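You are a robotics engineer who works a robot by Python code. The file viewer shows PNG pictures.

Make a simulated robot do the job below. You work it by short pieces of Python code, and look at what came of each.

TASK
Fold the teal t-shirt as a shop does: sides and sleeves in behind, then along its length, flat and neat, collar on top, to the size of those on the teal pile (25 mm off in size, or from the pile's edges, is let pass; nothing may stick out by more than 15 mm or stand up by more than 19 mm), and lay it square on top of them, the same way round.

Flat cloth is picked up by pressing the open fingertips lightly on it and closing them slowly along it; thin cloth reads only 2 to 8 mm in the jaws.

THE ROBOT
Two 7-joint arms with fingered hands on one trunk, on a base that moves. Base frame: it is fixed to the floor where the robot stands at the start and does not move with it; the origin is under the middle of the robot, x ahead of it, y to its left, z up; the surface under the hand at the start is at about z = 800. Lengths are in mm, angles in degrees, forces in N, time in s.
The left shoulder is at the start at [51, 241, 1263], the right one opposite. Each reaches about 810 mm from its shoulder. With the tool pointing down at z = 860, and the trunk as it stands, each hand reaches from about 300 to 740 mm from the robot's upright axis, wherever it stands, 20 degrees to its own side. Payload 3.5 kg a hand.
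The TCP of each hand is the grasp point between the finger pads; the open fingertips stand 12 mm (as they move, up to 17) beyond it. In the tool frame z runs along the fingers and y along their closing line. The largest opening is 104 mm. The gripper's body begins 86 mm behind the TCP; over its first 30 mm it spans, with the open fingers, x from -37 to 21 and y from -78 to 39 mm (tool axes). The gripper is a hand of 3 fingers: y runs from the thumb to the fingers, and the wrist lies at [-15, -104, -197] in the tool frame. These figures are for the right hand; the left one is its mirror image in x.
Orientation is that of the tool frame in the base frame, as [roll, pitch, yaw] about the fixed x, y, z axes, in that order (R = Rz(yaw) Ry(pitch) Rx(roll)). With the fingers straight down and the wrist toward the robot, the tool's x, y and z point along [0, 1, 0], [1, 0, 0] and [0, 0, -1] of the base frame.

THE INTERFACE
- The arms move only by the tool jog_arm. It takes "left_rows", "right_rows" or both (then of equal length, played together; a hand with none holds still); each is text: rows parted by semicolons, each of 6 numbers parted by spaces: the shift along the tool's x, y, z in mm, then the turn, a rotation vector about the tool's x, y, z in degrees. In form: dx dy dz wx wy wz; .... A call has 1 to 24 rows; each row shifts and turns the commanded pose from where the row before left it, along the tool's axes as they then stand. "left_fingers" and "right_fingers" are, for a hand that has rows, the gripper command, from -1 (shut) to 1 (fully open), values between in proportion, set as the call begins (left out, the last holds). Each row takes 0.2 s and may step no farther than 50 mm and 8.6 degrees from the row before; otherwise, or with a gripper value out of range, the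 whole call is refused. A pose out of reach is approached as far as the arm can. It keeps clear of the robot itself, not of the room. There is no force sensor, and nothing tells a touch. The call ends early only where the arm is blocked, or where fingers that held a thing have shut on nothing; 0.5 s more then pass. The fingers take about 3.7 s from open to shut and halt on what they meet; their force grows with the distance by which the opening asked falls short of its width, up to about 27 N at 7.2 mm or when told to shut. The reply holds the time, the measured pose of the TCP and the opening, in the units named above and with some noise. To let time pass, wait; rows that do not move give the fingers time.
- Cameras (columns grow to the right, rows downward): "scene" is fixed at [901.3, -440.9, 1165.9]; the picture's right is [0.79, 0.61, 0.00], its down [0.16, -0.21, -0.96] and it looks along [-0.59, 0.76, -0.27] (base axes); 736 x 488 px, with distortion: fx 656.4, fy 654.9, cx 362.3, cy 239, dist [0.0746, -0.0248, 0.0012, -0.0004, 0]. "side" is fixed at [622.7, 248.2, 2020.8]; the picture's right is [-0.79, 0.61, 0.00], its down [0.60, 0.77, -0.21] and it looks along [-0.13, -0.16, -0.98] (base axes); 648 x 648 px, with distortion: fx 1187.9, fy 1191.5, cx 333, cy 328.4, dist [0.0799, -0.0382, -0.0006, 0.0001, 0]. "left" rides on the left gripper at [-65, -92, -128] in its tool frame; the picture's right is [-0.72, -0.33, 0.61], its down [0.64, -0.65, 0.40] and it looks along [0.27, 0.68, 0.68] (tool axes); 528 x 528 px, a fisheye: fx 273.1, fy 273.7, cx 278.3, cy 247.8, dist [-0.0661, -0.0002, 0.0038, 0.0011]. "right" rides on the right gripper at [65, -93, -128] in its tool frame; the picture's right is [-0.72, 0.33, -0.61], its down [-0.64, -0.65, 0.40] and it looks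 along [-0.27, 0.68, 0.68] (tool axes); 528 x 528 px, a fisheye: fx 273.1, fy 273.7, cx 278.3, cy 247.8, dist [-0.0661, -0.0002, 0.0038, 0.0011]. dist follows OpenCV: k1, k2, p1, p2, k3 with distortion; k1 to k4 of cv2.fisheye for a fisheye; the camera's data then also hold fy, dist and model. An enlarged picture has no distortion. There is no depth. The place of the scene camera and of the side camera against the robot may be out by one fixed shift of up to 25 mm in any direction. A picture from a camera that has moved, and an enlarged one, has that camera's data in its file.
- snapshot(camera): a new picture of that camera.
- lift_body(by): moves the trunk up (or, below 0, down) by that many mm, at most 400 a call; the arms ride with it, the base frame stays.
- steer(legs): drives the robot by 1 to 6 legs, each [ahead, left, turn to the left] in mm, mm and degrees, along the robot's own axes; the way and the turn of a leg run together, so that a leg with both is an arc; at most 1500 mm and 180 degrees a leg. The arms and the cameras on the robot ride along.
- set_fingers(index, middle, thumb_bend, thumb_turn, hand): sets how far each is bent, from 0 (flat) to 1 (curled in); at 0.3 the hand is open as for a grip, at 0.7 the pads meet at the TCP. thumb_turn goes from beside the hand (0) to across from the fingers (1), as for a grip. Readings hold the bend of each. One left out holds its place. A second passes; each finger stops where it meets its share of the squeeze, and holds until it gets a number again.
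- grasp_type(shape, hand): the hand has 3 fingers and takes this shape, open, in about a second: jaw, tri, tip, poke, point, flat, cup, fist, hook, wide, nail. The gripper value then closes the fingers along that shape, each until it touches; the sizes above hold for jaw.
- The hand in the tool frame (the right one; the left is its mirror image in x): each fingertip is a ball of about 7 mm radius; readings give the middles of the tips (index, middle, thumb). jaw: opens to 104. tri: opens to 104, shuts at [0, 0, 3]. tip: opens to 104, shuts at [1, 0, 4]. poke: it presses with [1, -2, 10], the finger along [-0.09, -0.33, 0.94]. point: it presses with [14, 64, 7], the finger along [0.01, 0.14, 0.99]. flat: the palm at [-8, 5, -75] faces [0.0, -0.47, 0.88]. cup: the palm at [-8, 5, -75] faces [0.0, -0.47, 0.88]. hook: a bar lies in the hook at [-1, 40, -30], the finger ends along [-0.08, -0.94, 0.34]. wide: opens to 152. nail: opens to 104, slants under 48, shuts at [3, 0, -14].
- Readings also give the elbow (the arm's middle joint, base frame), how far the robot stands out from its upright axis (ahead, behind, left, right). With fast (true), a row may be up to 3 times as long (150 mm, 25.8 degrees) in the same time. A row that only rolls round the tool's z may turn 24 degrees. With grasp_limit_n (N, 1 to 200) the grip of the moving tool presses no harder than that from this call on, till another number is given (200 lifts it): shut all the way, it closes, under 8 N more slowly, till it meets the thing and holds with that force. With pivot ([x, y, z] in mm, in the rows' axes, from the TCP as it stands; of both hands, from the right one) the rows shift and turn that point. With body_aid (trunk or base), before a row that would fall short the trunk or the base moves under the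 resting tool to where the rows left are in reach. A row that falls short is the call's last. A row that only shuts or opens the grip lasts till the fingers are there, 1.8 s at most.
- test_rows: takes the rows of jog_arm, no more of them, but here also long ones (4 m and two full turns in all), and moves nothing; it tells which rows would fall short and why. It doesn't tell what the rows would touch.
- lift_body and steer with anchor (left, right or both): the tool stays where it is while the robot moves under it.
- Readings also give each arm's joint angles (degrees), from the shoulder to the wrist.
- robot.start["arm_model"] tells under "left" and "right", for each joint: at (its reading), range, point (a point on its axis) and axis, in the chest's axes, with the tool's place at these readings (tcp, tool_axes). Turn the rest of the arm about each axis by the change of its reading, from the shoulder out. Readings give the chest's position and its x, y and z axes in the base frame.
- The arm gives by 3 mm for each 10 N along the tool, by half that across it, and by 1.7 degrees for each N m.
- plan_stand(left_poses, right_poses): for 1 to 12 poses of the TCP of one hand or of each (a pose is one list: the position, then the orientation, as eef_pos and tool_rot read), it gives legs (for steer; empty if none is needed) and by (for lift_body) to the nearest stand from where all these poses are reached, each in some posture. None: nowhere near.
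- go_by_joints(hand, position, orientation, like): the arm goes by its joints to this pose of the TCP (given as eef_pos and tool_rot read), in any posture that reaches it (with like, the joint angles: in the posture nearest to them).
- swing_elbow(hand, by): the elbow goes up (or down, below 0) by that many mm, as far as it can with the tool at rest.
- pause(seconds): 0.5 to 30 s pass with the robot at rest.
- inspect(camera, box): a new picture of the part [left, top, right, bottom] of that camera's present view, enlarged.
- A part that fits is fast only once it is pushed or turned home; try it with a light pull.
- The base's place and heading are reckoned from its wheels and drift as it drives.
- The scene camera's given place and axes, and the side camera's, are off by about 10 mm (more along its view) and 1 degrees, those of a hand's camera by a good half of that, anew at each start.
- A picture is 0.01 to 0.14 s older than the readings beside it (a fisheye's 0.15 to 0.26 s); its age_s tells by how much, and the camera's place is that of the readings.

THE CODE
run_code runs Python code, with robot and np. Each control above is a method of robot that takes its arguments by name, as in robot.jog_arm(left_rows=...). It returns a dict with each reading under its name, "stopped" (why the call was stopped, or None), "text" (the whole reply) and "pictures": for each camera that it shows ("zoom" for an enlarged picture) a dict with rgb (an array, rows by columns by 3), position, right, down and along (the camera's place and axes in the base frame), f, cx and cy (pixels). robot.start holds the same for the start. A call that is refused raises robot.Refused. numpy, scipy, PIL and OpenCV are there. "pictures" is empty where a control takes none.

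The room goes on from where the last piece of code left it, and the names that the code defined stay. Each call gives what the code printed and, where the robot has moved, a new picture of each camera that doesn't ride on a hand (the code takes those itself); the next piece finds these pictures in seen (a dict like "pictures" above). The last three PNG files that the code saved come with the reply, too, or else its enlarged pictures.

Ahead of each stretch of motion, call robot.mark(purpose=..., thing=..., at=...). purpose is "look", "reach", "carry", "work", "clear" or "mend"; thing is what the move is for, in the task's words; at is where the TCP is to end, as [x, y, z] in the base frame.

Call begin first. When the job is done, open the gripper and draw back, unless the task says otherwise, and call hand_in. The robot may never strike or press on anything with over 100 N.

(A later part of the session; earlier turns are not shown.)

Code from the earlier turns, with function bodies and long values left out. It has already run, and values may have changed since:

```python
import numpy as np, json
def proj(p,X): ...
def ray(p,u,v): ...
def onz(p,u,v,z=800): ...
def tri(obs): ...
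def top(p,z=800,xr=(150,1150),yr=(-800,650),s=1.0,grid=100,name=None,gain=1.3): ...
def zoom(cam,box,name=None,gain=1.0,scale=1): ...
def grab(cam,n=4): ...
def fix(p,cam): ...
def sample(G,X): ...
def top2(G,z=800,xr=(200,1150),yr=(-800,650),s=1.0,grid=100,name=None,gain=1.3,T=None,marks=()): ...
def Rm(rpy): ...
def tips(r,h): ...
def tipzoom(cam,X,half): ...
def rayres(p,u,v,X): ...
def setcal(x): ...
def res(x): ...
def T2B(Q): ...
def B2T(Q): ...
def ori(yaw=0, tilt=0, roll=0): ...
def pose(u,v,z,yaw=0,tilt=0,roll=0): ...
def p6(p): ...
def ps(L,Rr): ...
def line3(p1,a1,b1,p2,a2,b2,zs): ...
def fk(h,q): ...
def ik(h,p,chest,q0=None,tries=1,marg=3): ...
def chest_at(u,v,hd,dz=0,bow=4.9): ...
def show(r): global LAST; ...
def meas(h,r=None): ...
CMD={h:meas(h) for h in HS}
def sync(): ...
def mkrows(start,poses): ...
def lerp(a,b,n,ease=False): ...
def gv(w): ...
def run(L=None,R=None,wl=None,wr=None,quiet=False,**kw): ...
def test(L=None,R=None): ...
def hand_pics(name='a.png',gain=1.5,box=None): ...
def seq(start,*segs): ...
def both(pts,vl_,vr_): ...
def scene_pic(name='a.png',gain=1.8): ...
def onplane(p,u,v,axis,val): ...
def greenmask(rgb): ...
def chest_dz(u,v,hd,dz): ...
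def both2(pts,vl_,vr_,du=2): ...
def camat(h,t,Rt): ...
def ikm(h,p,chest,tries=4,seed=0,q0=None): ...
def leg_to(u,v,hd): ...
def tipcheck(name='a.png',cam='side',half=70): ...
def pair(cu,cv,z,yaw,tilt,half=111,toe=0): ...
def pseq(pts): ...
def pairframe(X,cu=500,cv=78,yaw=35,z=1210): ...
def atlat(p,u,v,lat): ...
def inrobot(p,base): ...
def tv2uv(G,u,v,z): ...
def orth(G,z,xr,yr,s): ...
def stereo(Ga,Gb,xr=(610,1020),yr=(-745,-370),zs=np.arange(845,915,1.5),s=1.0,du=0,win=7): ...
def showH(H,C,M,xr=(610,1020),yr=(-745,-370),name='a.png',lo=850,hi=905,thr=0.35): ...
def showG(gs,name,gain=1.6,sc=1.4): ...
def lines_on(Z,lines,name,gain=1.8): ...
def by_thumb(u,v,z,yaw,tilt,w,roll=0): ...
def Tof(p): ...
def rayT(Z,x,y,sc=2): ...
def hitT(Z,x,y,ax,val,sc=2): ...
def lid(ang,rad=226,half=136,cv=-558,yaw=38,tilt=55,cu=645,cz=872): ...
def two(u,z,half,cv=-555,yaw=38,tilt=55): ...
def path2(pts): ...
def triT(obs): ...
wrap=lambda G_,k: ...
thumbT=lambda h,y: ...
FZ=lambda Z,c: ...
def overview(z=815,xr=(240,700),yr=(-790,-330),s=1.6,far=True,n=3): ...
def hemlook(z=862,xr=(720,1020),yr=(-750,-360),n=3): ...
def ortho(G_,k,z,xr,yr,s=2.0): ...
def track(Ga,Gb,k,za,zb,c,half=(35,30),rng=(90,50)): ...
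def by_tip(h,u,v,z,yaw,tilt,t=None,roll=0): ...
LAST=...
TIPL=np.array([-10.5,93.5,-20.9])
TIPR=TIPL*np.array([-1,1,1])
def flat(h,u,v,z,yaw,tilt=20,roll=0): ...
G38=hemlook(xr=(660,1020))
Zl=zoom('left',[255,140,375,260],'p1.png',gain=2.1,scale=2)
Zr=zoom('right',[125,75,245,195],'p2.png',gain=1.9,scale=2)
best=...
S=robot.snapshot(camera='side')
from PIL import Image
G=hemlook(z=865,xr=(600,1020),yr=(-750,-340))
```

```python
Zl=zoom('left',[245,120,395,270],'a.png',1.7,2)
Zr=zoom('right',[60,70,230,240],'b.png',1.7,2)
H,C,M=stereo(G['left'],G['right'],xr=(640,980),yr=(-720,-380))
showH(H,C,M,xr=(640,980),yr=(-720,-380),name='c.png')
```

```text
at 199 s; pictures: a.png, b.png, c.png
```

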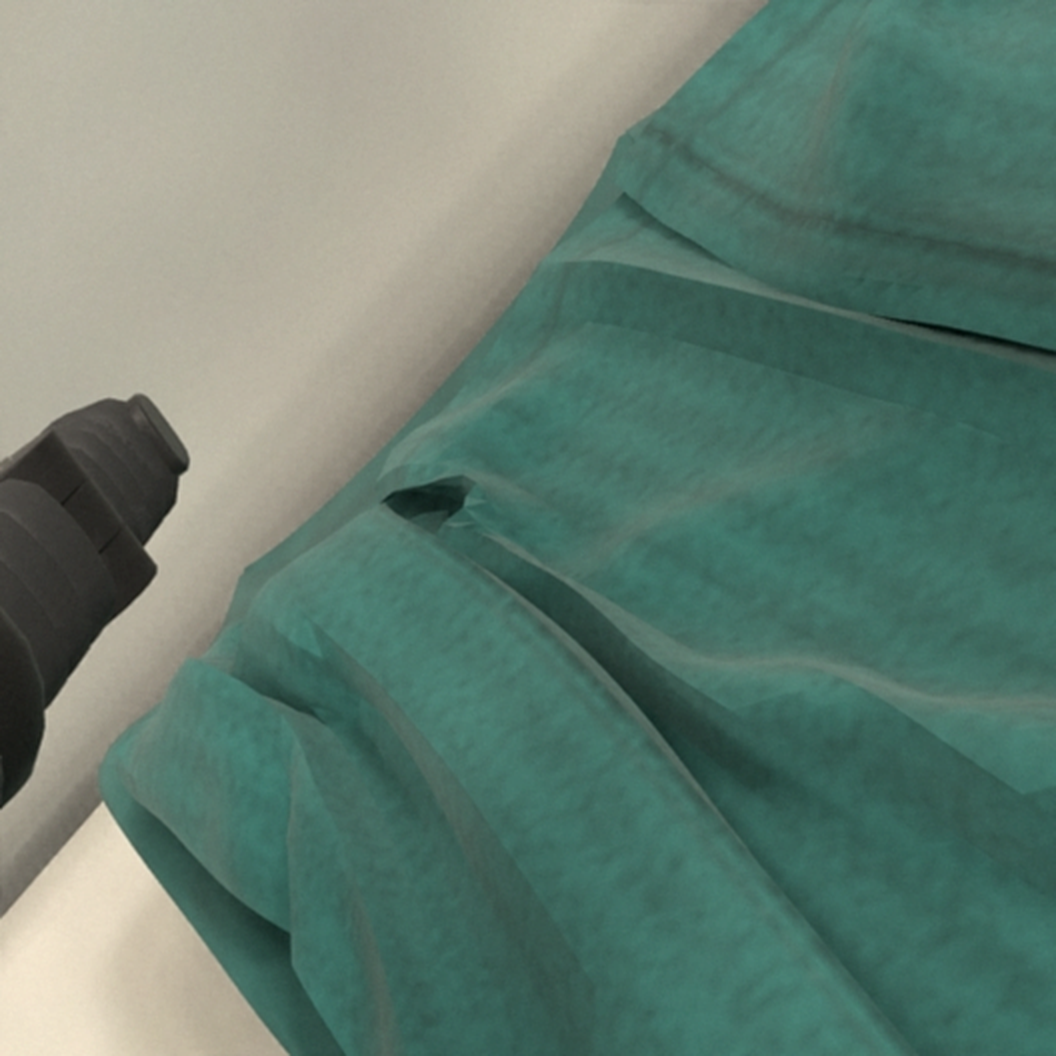

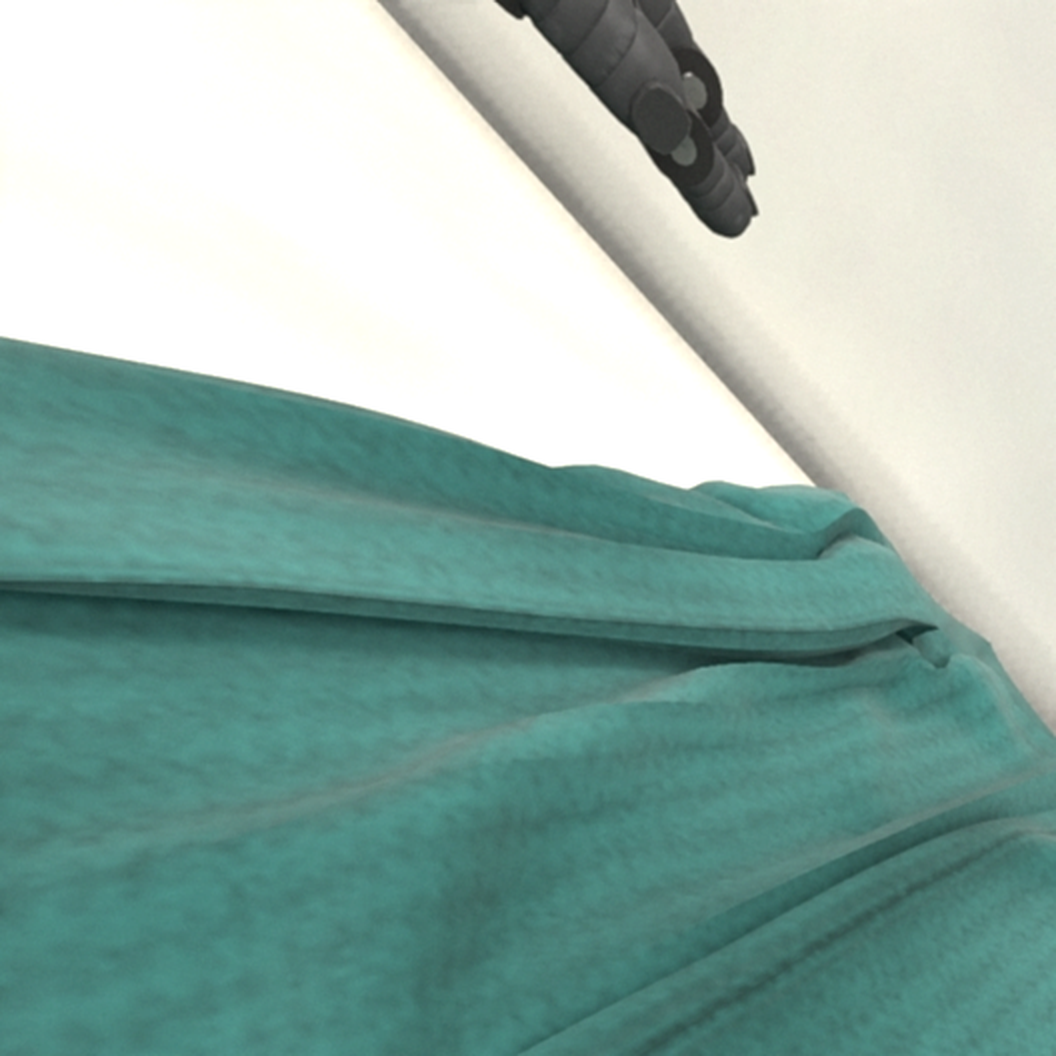

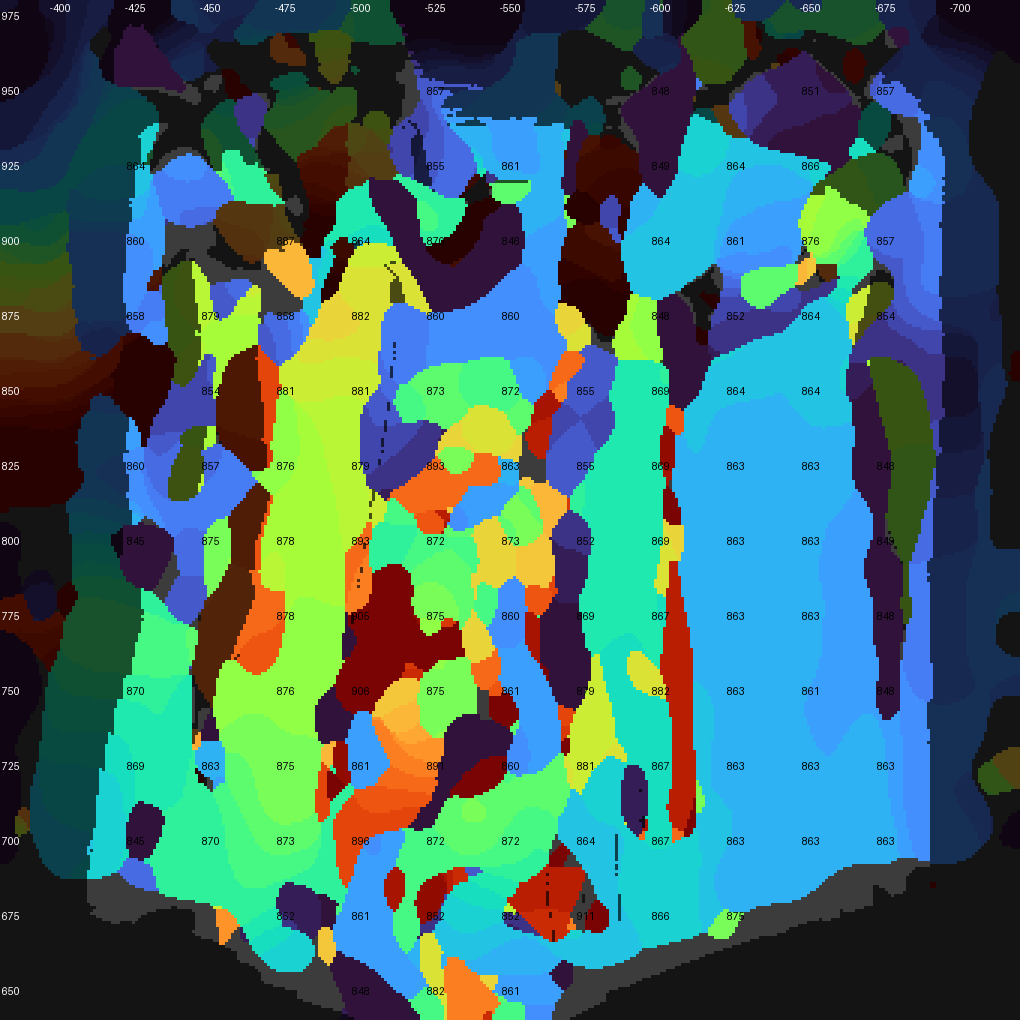

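```python
print(TIPL,TIPR,LAST['left_fingertips'],LAST['right_fingertips'])
def tipsT(h,P):
    return np.round([B2T(P[0]+P[1]@np.array(t,float)) for t in LAST[h+'_fingertips']],0)
def camT(h,P): return np.round(B2T(P[0]+P[1]@np.array([-65 if h=='left' else 65,-92,-128.])),0)
a=flat('left',918,-444,870,-22,16); b=flat('right',915,-632,871,25,16)
c=flat('left',918,-428,870,-22,16); d=flat('right',895,-478,872,42,14); e=flat('right',895,-540,872,42,14)
for h,P in [('left',a),('right',b),('left',c),('right',d),('right',e)]:
    print(h,Tof(P),tipsT(h,P).tolist(),camT(h,P))
L=seq(CMD['left'],(flat('left',918,-444,895,-22,16),4),(a,3),(c,3),(c,4),(c,3),(c,3),(c,4))
R=seq(CMD['right'],(flat('right',915,-632,895,25,16),4),(b,3),(b,3),(flat('right',905,-600,905,32,14),2),(flat('right',895,-478,900,42,14),5),(d,3),(e,4))
test(L,R)
```

```text
[-10.5  93.5 -20.9] [ 10.5  93.5 -20.9] [[-11.6, 92.6, -20.6], [11.1, 105.6, -18.9], [-41.2, 57.1, -46.8]] [[12.3, 96.6, -25.3], [-10.8, 106.6, -20.4], [40.6, 57.0, -47.2]]
left [ 843.9 -402.8  824.1] [[917.0, -445.0, 869.0], [937.0, -429.0, 871.0], [867.0, -457.0, 885.0]] [ 705. -417.  922.]
right [ 843.2 -677.1  825.1] [[916.0, -630.0, 876.0], [936.0, -646.0, 874.0], [864.0, -623.0, 886.0]] [ 704. -670.  923.]
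left [ 843.9 -386.8  824.1] [[917.0, -429.0, 869.0], [937.0, -413.0, 871.0], [867.0, -441.0, 885.0]] [ 705. -401.  922.]
right [ 838.4 -543.1  829.1] [[895.0, -475.0, 877.0], [919.0, -485.0, 875.0], [844.0, -484.0, 889.0]] [ 706. -575.  931.]
right [ 838.4 -605.1  829.1] [[895.0, -537.0, 877.0], [919.0, -547.0, 875.0], [844.0, -546.0, 889.0]] [ 706. -637.  931.]
every row is in reach
left fingertips at the last pose, as now bent (base frame): [[952.0, -344.0, 870.0], [970.0, -326.0, 872.0], [903.0, -360.0, 886.0]]
right fingertips at the last pose, as now bent (base frame): [[939.0, -455.0, 875.0], [963.0, -463.0, 874.0], [889.0, -468.0, 888.0]]
at 199 s; pictures: scene, side
```

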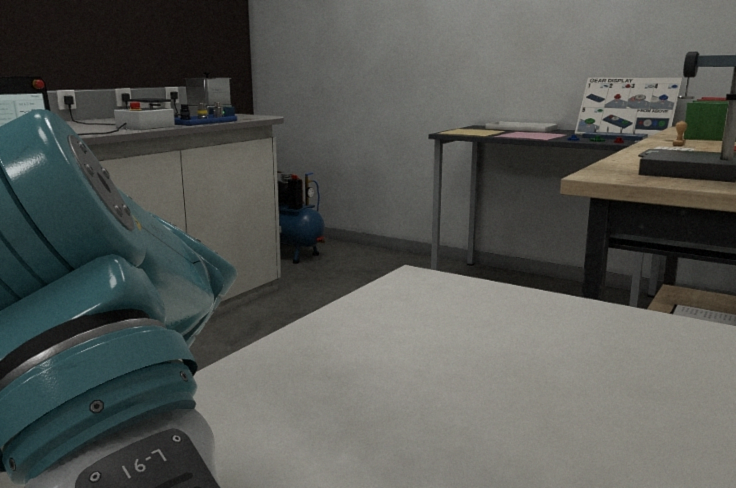

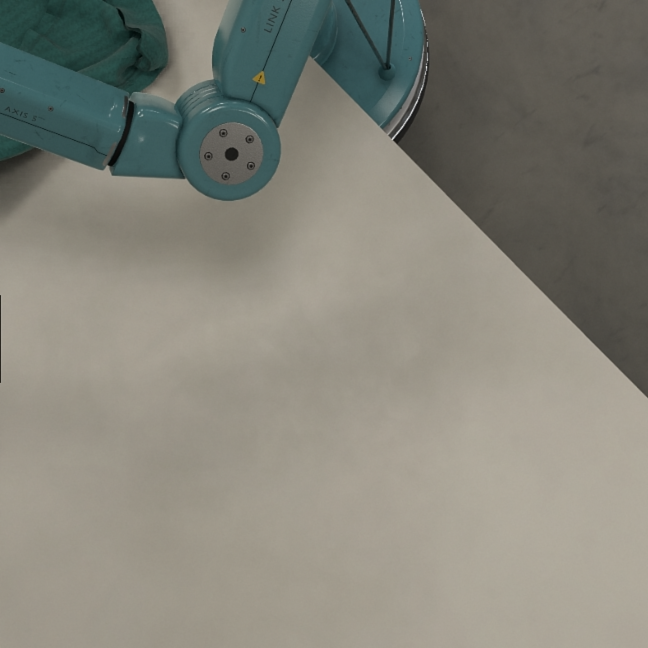

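```python
a=flat('left',905,-446,869.5,-22,16); b=by_tip('right',900,-632,871.5,25,16)
c=flat('left',905,-430,869.5,-22,16)
robot.mark(purpose='mend',thing='teal t-shirt (smooth the hem half)',at=[float(x) for x in c[0]])
L=seq(CMD['left'],(flat('left',905,-446,897,-22,16),4,1),(a,3,1),(c,3,1))
R=seq(CMD['right'],(by_tip('right',900,-632,897,25,16),4,1),(b,3,1),(b,3))
r=run(L,R)
ps=hand_pics('a.png',1.6)
```

```text
left T [ 830.4 -388.6  824.4] rot [164.1, -0.2, 73.5] w 0.0 q [61.4, 21.6, -48.5, 64.9, 38.7, -41.5, 11.1] elb [ 438. -200.  986.] tips [[-11.6, 94.1, -22.2], [11.1, 105.6, -18.9], [-41.2, 57.1, -46.8]]
right T [ 826.4 -679.4  820.7] rot [163.8, -0.1, 119.9] w 0.0 q [55.9, 14.3, -31.0, 62.2, 38.5, -45.9, -8.5] elb [ 423. -833.  963.] tips [[11.0, 96.5, -24.9], [-11.0, 107.4, -20.0], [40.6, 57.0, -47.2]]
stopped None t 201.2 base [160.2, -513.3, 4.6] chest [ 177. -529. 1154.] bow 9.9 [-248.0, 506.0]
at 201 s; pictures: scene, side, a.png
```

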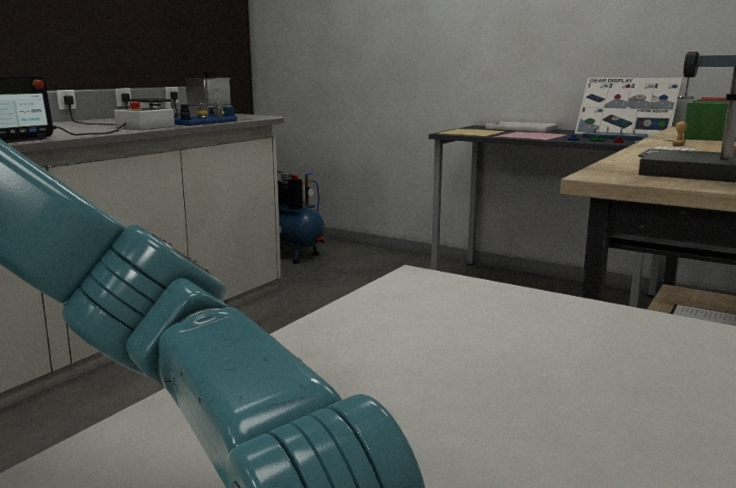

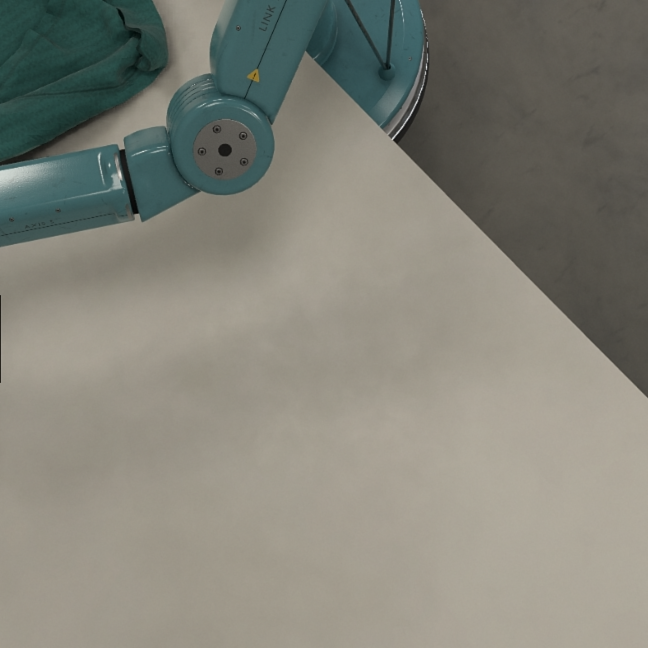

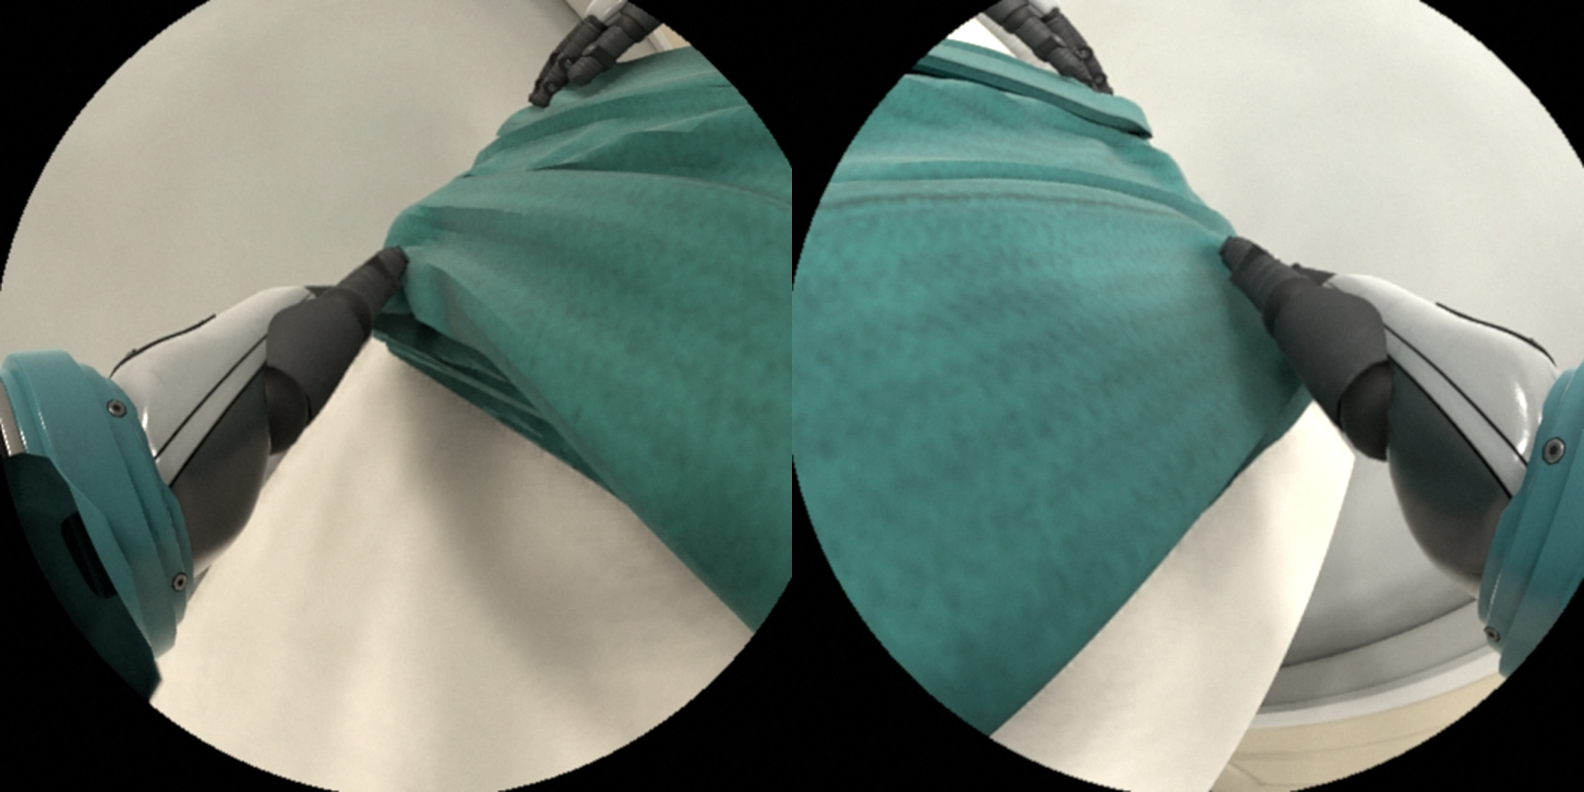

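```python
Zl=zoom('left',[235,40,435,240],'a.png',1.6,2)
Zr=zoom('right',[100,10,310,200],'b.png',1.6,2)
```

```text
at 202 s; pictures: a.png, b.png
```

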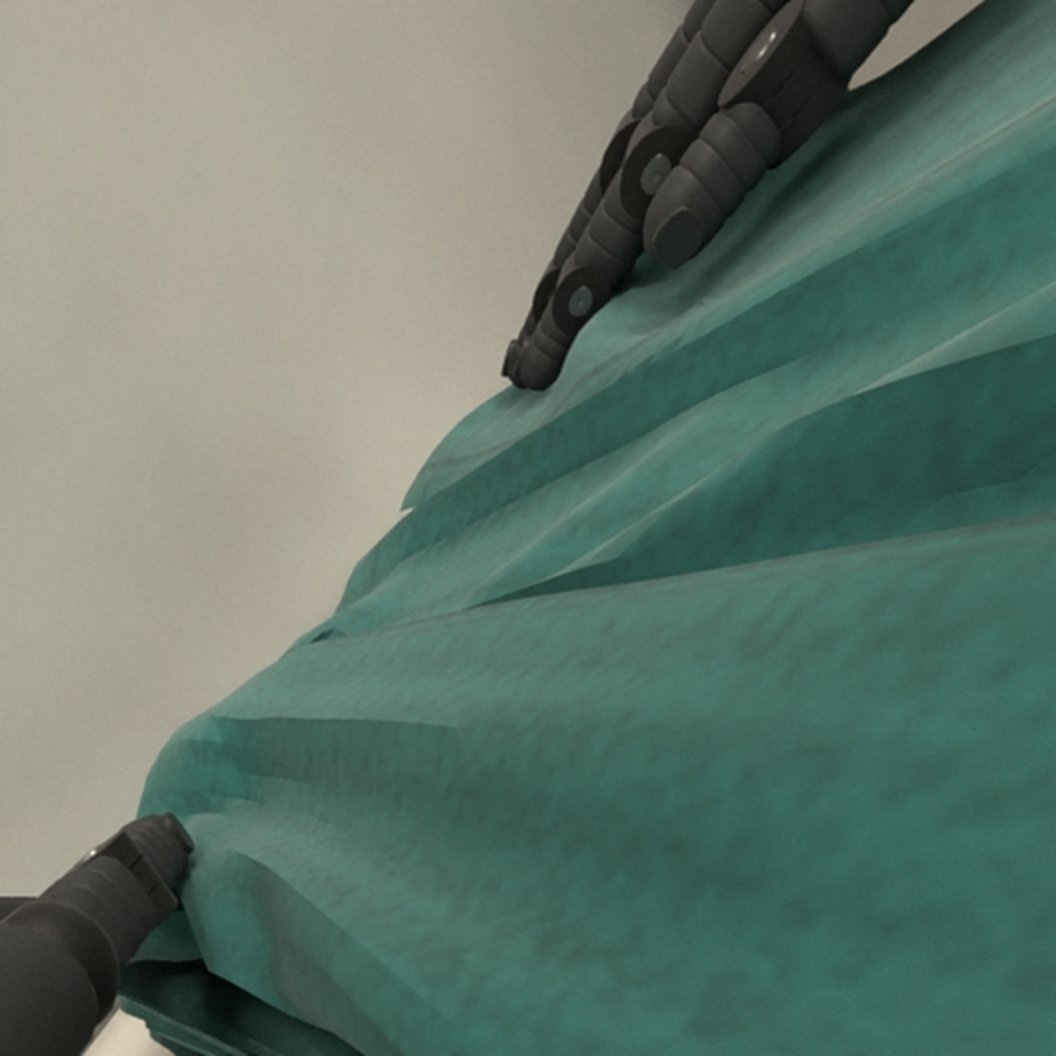

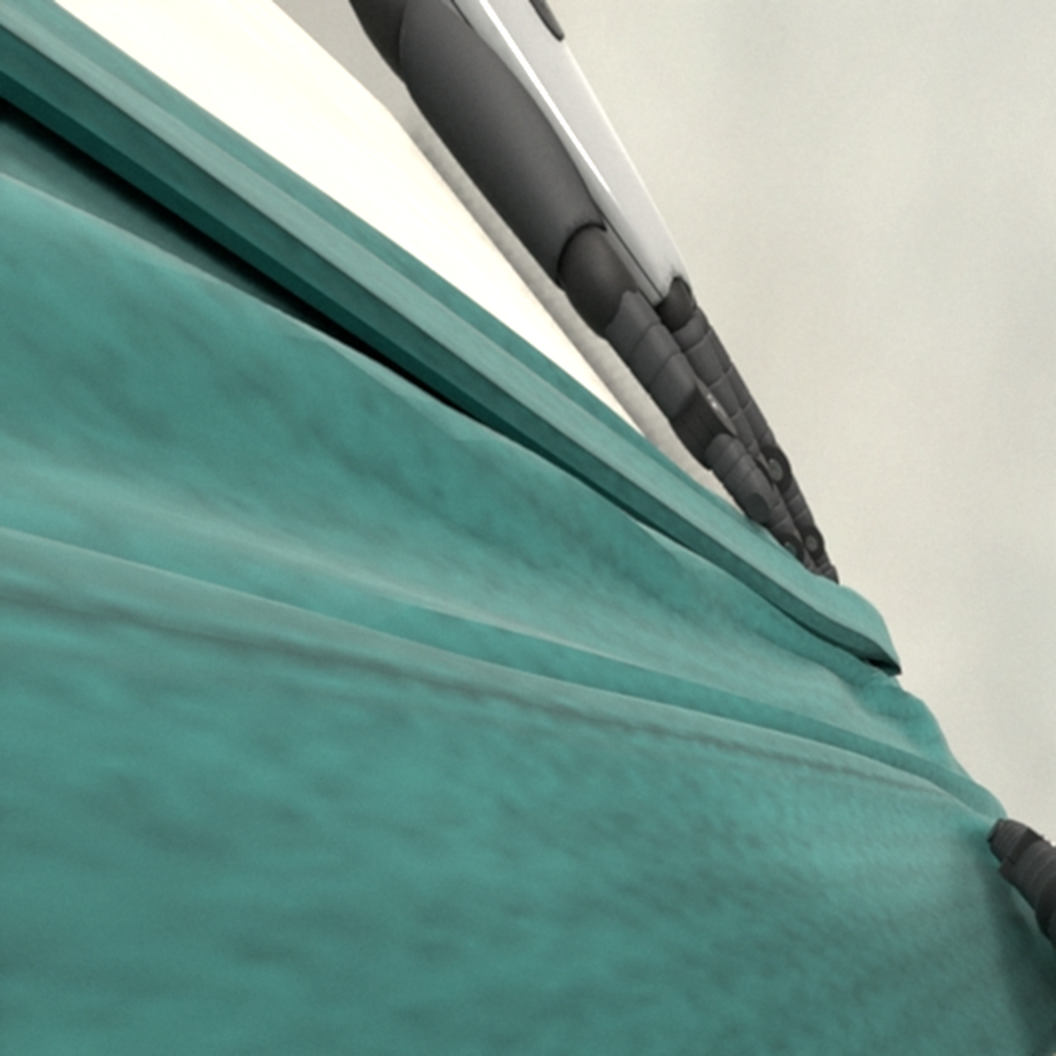

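```python
d=by_tip('right',884,-470,873.5,42,14); e=by_tip('right',884,-522,873.5,42,14)
print(tipsT('right',d),camT('right',d),camT('left',CMD['left']))
robot.mark(purpose='mend',thing='teal t-shirt (smooth the left flap)',at=[float(x) for x in e[0]])
R=seq(CMD['right'],(by_tip('right',897,-620,903,27,15),2),(by_tip('right',884,-480,905,42,14),5),(by_tip('right',884,-470,893,42,14),1),(d,2),(e,5,1))
r=run(None,R)
ps=hand_pics('a.png',1.6)
Zl=zoom('left',[235,70,405,240],'b.png',1.6,2)
```

```text
[[ 884. -470.  874.]
 [ 907. -478.  871.]
 [ 832. -477.  886.]] [ 693. -569.  928.] [ 692. -403.  921.]
left T [ 830.3 -388.8  824.4] rot [164.1, -0.2, 73.5] w 0.0 q [61.4, 21.6, -48.5, 64.8, 38.7, -41.5, 11.1] elb [ 438. -201.  986.] tips [[-10.8, 92.7, -21.7], [11.1, 105.6, -18.9], [-41.2, 57.1, -46.8]]
right T [ 825.1 -589.2  825.4] rot [165.7, 0.2, 137.1] w 96.0 q [66.1, 5.6, -38.4, 45.0, 57.0, -45.6, -30.2] elb [ 457. -785. 1002.] tips [[11.0, 96.4, -25.0], [-10.3, 105.8, -19.1], [40.6, 57.0, -47.2]]
stopped None t 205.4 base [160.2, -513.3, 4.6] chest [ 177. -529. 1155.] bow 9.9 [-248.0, 506.0]
at 205 s; pictures: scene, side, a.png, b.png
```

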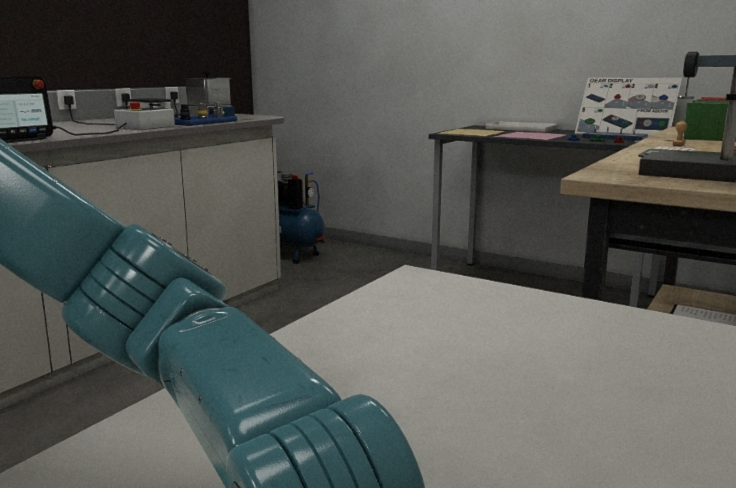

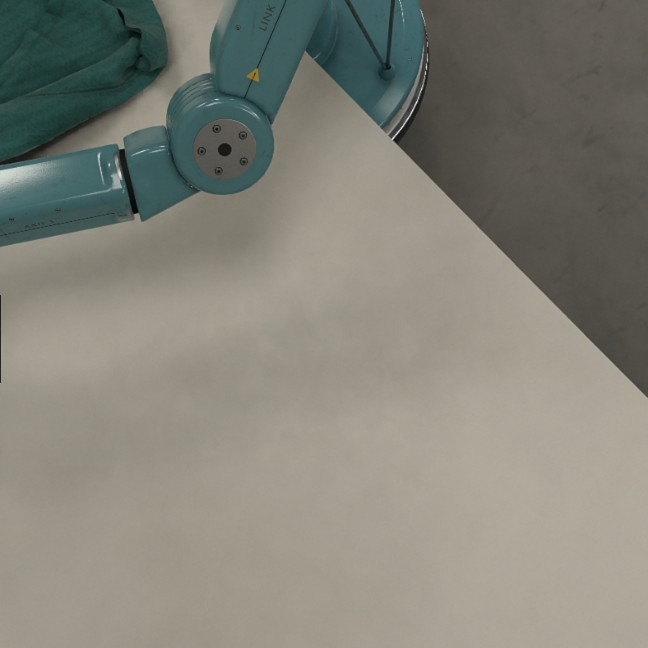

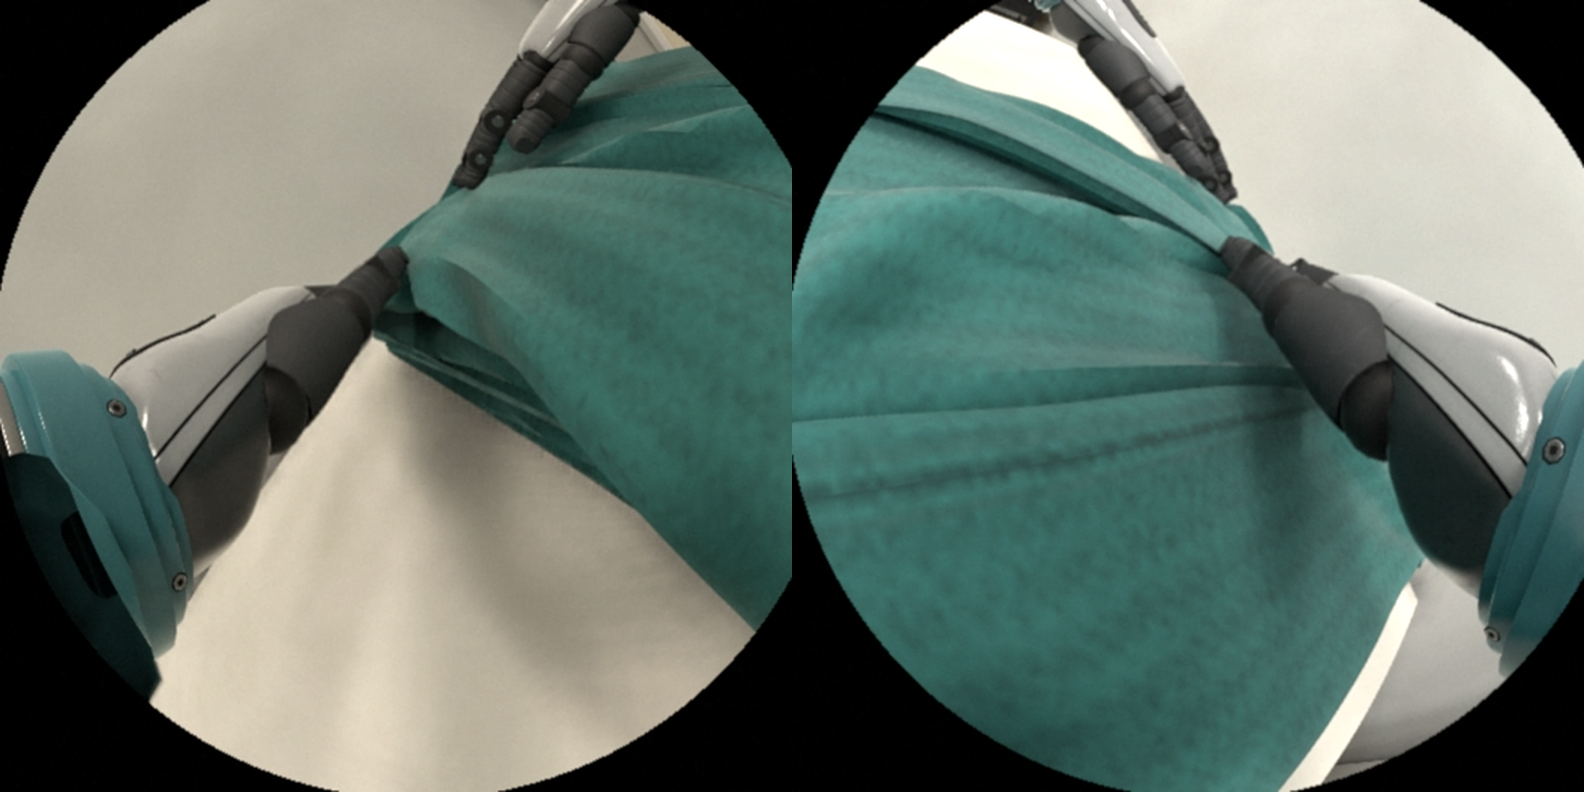

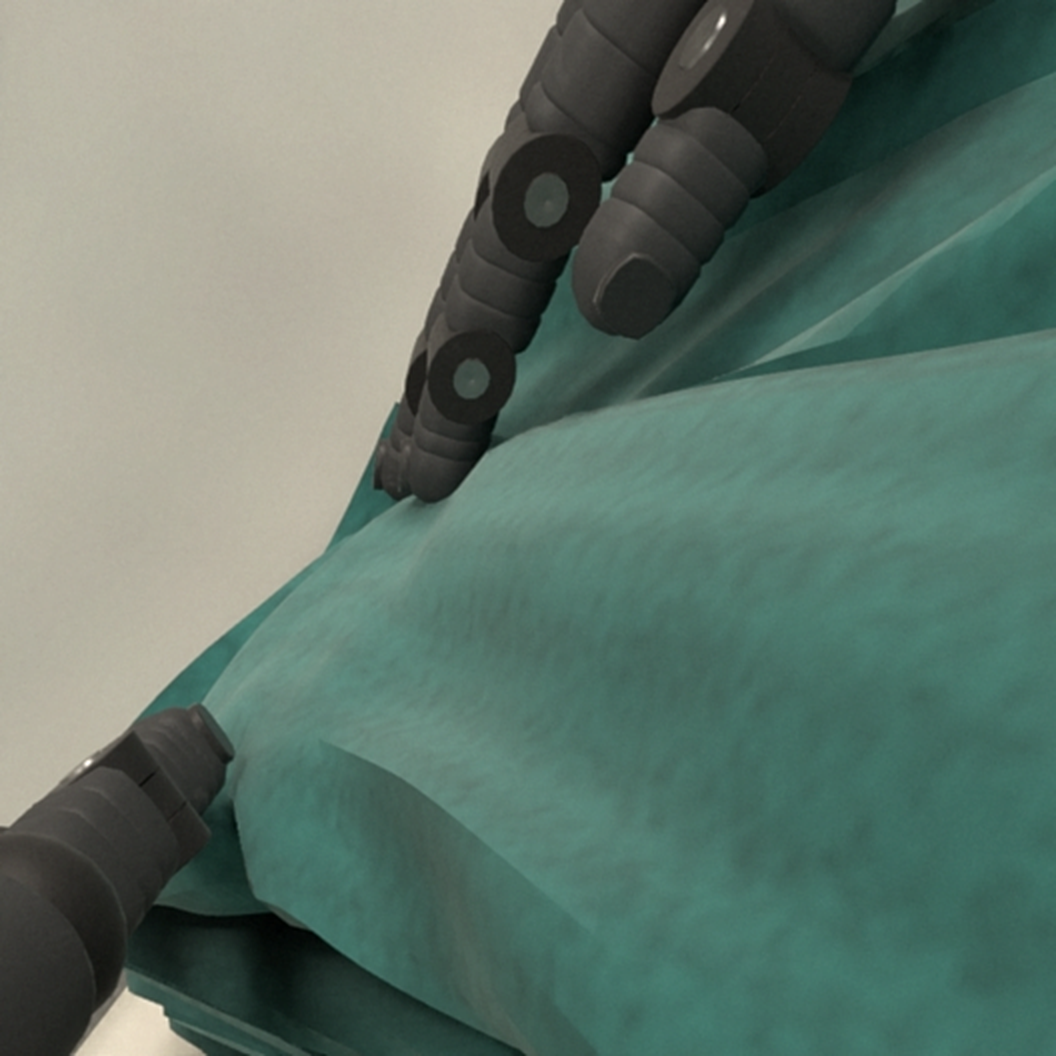

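```python
robot.mark(purpose='mend',thing='teal t-shirt (lift off the hem half)',at=[float(x) for x in pose(700,-425,925)[0]])
L=seq(CMD['left'],(CMD['left'],1),(flat('left',903,-430,898,-22,16),2),(pose(700,-425,925,-10,8),5,1))
R=seq(CMD['right'],(by_tip('right',884,-524,885,42,14),1),(by_tip('right',880,-535,908,40,14),2),(pose(700,-695,925,10,8),5,1))
r=run(L,R)
G=hemlook(z=865,xr=(580,1000),yr=(-750,-340))
H,C,M=stereo(G['left'],G['right'],xr=(640,980),yr=(-720,-380),zs=np.arange(852,895,1.0))
showH(H,C,M,xr=(640,980),yr=(-720,-380),name='c.png')
```

```text
left T [ 699.7 -424.7  925.9] rot [171.8, 0.1, 85.5] w 0.0 q [60.1, 25.9, -47.3, 107.9, 25.5, -86.8, 43.5] elb [ 429. -179.  987.] tips [[-10.8, 92.7, -21.7], [11.1, 105.6, -18.9], [-41.2, 57.1, -46.8]]
right T [ 698.5 -696.1  924. ] rot [171.8, 0.2, 105.1] w 96.0 q [51.6, 27.0, -33.6, 109.4, 26.2, -86.5, 30.3] elb [ 394. -895.  961.] tips [[12.3, 96.1, -26.2], [-11.2, 107.2, -20.4], [40.6, 57.0, -47.2]]
stopped None t 207.5 base [160.2, -513.3, 4.6] chest [ 177. -529. 1155.] bow 9.9 [-248.0, 506.0]
at 208 s; pictures: scene, side, b.png, a.png, c.png
```

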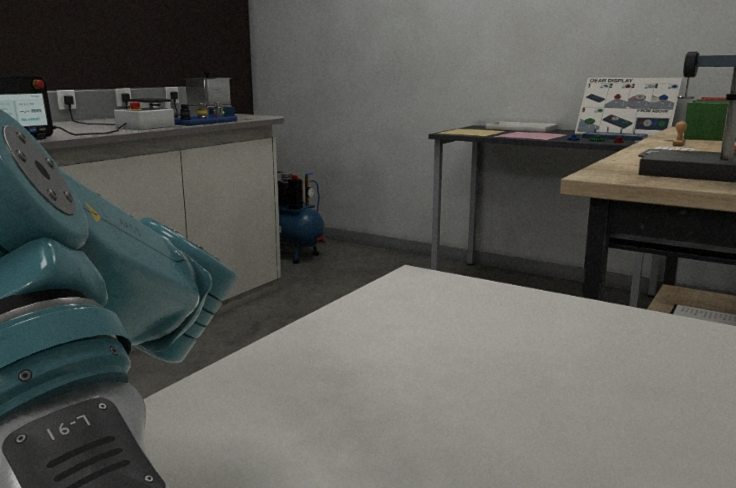

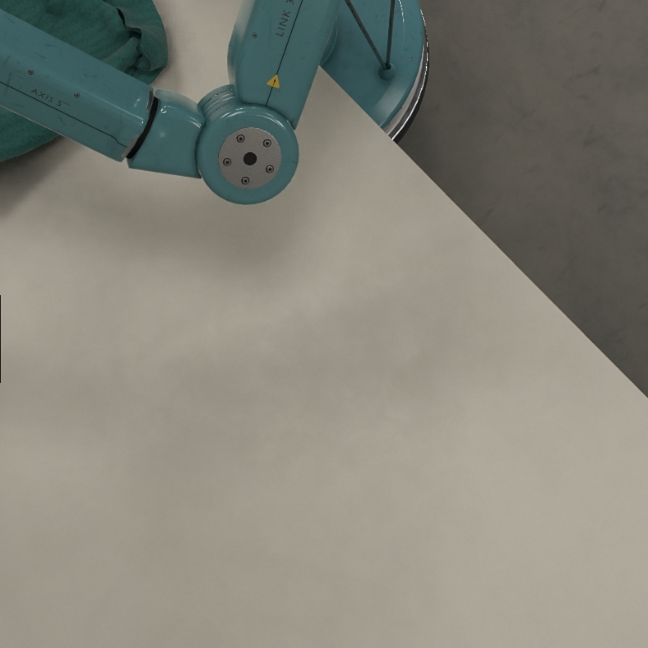

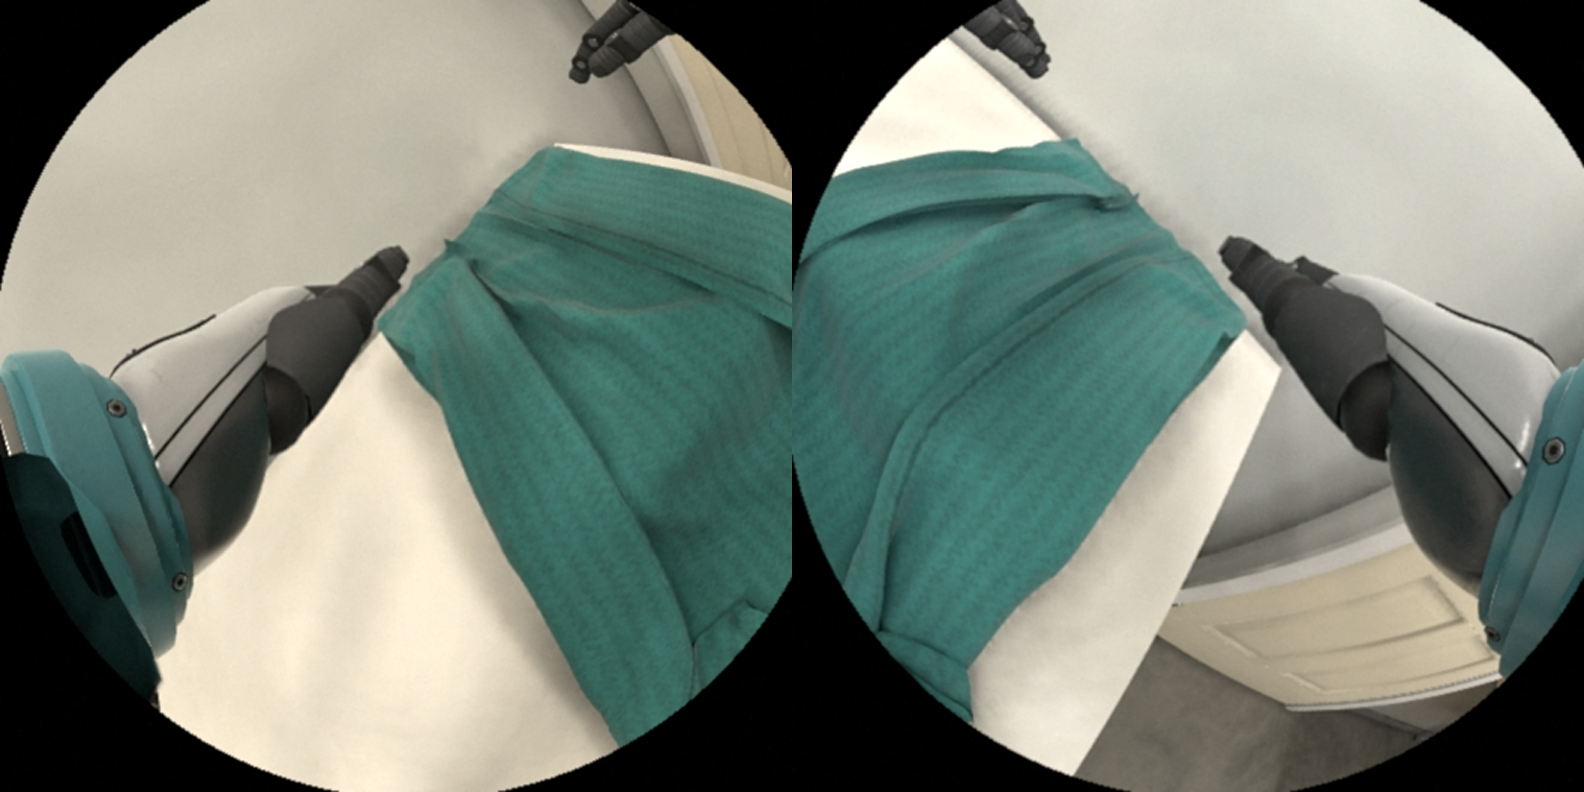

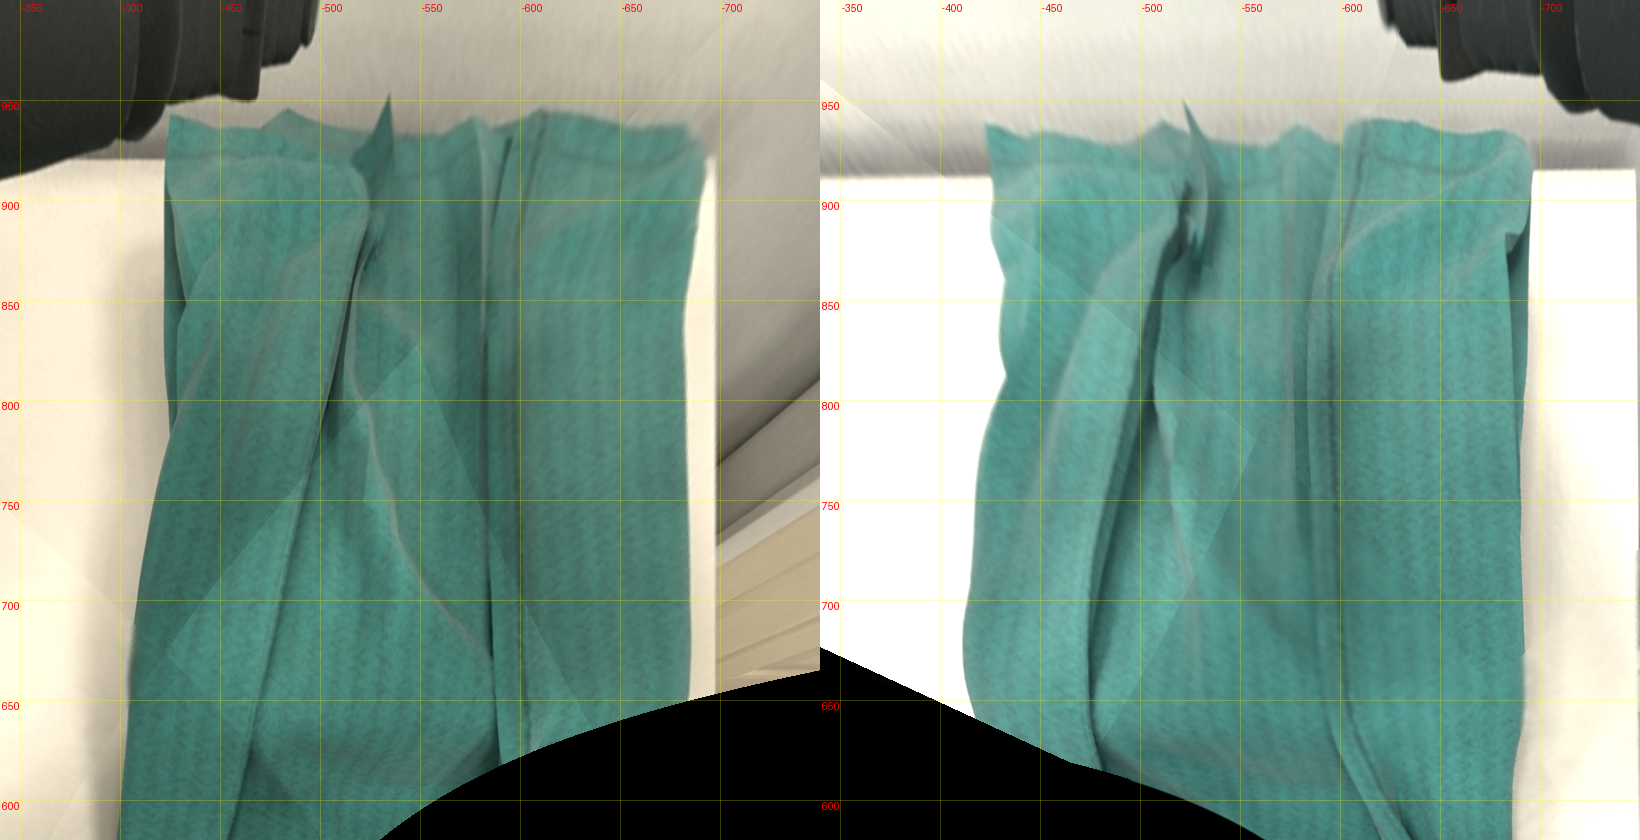

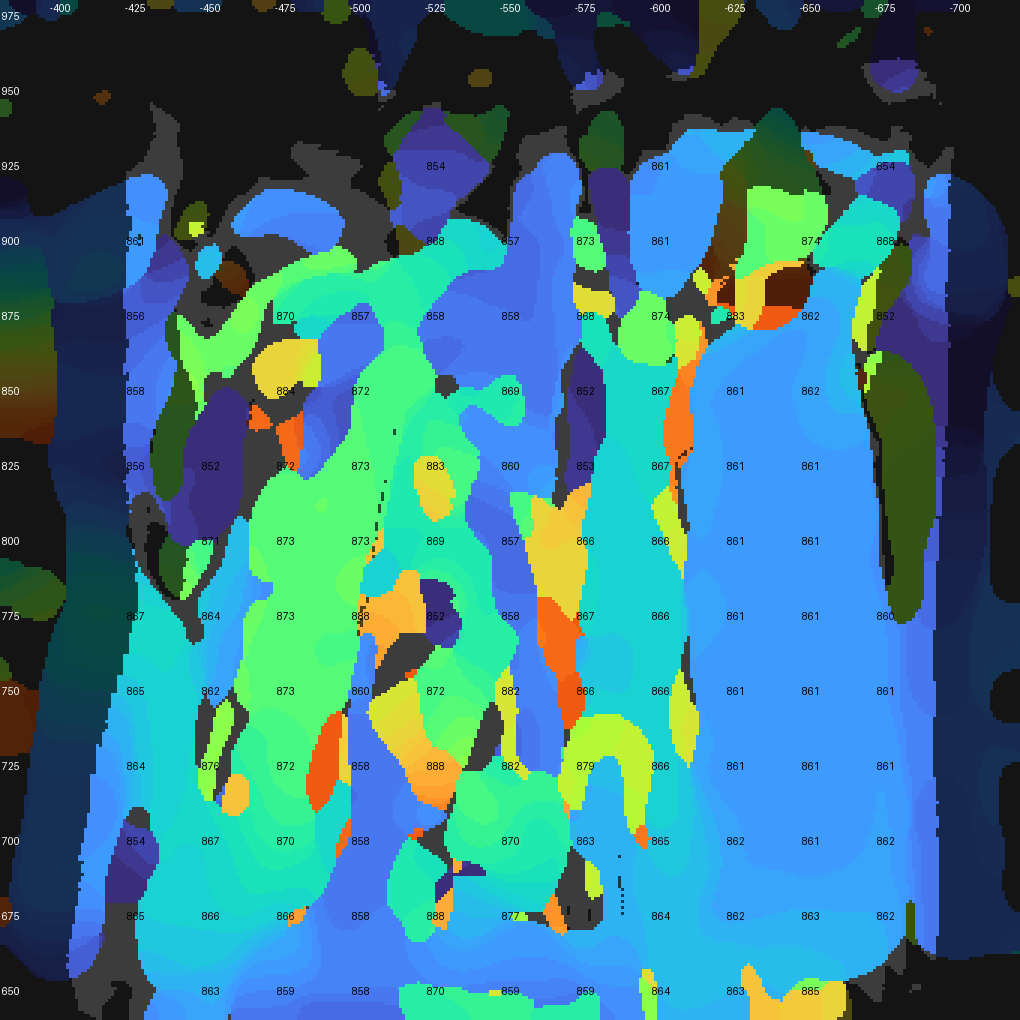

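```python
Zl=zoom('left',[260,130,340,210],'c.png',1.7,1)
robot.mark(purpose='mend',thing='teal t-shirt (go to its sleeves)',at=[float(x) for x in pose(400,-400,950)[0]])
r=robot.grasp_type(shape='jaw',hand='left'); r=robot.grasp_type(shape='jaw',hand='right')
r=robot.steer(legs=[[-195,0,0]]); LAST=r; sync(); show(r)
r=robot.lift_body(by=110); LAST=r; sync(); show(r)
L=seq(CMD['left'],(pose(395,-400,950,-8,0),5,1)); R=seq(CMD['right'],(pose(395,-712,950,8,0),5,1))
r=run(L,R)
G=overview(z=812,xr=(260,700),yr=(-790,-330),far=False)
```

```text
left T [ 509.6 -421.3  925.4] rot [171.9, 0.1, 85.6] w 96.7 q [60.1, 25.9, -47.4, 107.8, 25.6, -86.7, 43.3] elb [ 238. -176.  987.] tips [[-6.2, 58.2, 3.1], [10.1, 59.4, 4.4], [0.0, -59.8, 1.0]]
right T [ 509.8 -692.5  924.5] rot [171.9, 0.2, 105.5] w 97.0 q [51.8, 26.9, -33.7, 109.2, 26.3, -86.6, 30.1] elb [ 206. -892.  962.] tips [[7.0, 58.8, 2.7], [-10.1, 58.6, 4.1], [0.2, -58.5, 0.9]]
stopped None t 211.2 base [-28.2, -533.4, 4.8] chest [ -13. -528. 1155.] bow 9.9 [-249.0, 505.0]
left T [ 509.7 -421.6 1033.9] rot [172.0, 0.3, 85.5] w 96.7 q [50.1, 15.7, -35.0, 99.4, 18.6, -86.8, 29.6] elb [ 204. -223. 1071.] tips [[-6.2, 58.2, 3.1], [10.1, 59.4, 4.4], [0.0, -59.8, 1.0]]
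right T [ 509.9 -692.7 1033.4] rot [172.0, 0.2, 105.5] w 97.0 q [47.2, 20.3, -28.5, 100.9, 23.1, -85.2, 22.2] elb [ 185. -862. 1067.] tips [[7.0, 58.8, 2.7], [-10.1, 58.6, 4.1], [0.2, -58.5, 0.9]]
stopped None t 213.1 base [-28.7, -533.4, 4.8] chest [ -44. -528. 1264.] bow 4.9 [-359.0, 395.0]
left T [ 395.9 -399.7  951.4] rot [-180.0, -0.3, 86.9] w 96.7 q [32.0, 23.1, -36.5, 118.4, 15.5, -93.2, 36.1] elb [ 128. -185. 1020.] tips [[-6.2, 58.2, 3.1], [10.1, 59.4, 4.4], [0.0, -59.8, 1.0]]
right T [ 396.3 -711.5  951.1] rot [-180.0, -0.1, 103.3] w 97.0 q [27.5, 27.7, -27.7, 119.5, 20.9, -90.0, 29.4] elb [ 102. -898. 1020.] tips [[7.0, 58.8, 2.7], [-10.1, 58.6, 4.1], [0.2, -58.5, 0.9]]
stopped None t 215.3 base [-24.9, -531.7, 4.6] chest [ -44. -528. 1264.] bow 4.9 [-359.0, 395.0]
at 216 s; pictures: scene, side, c.png, b.png, a.png
```

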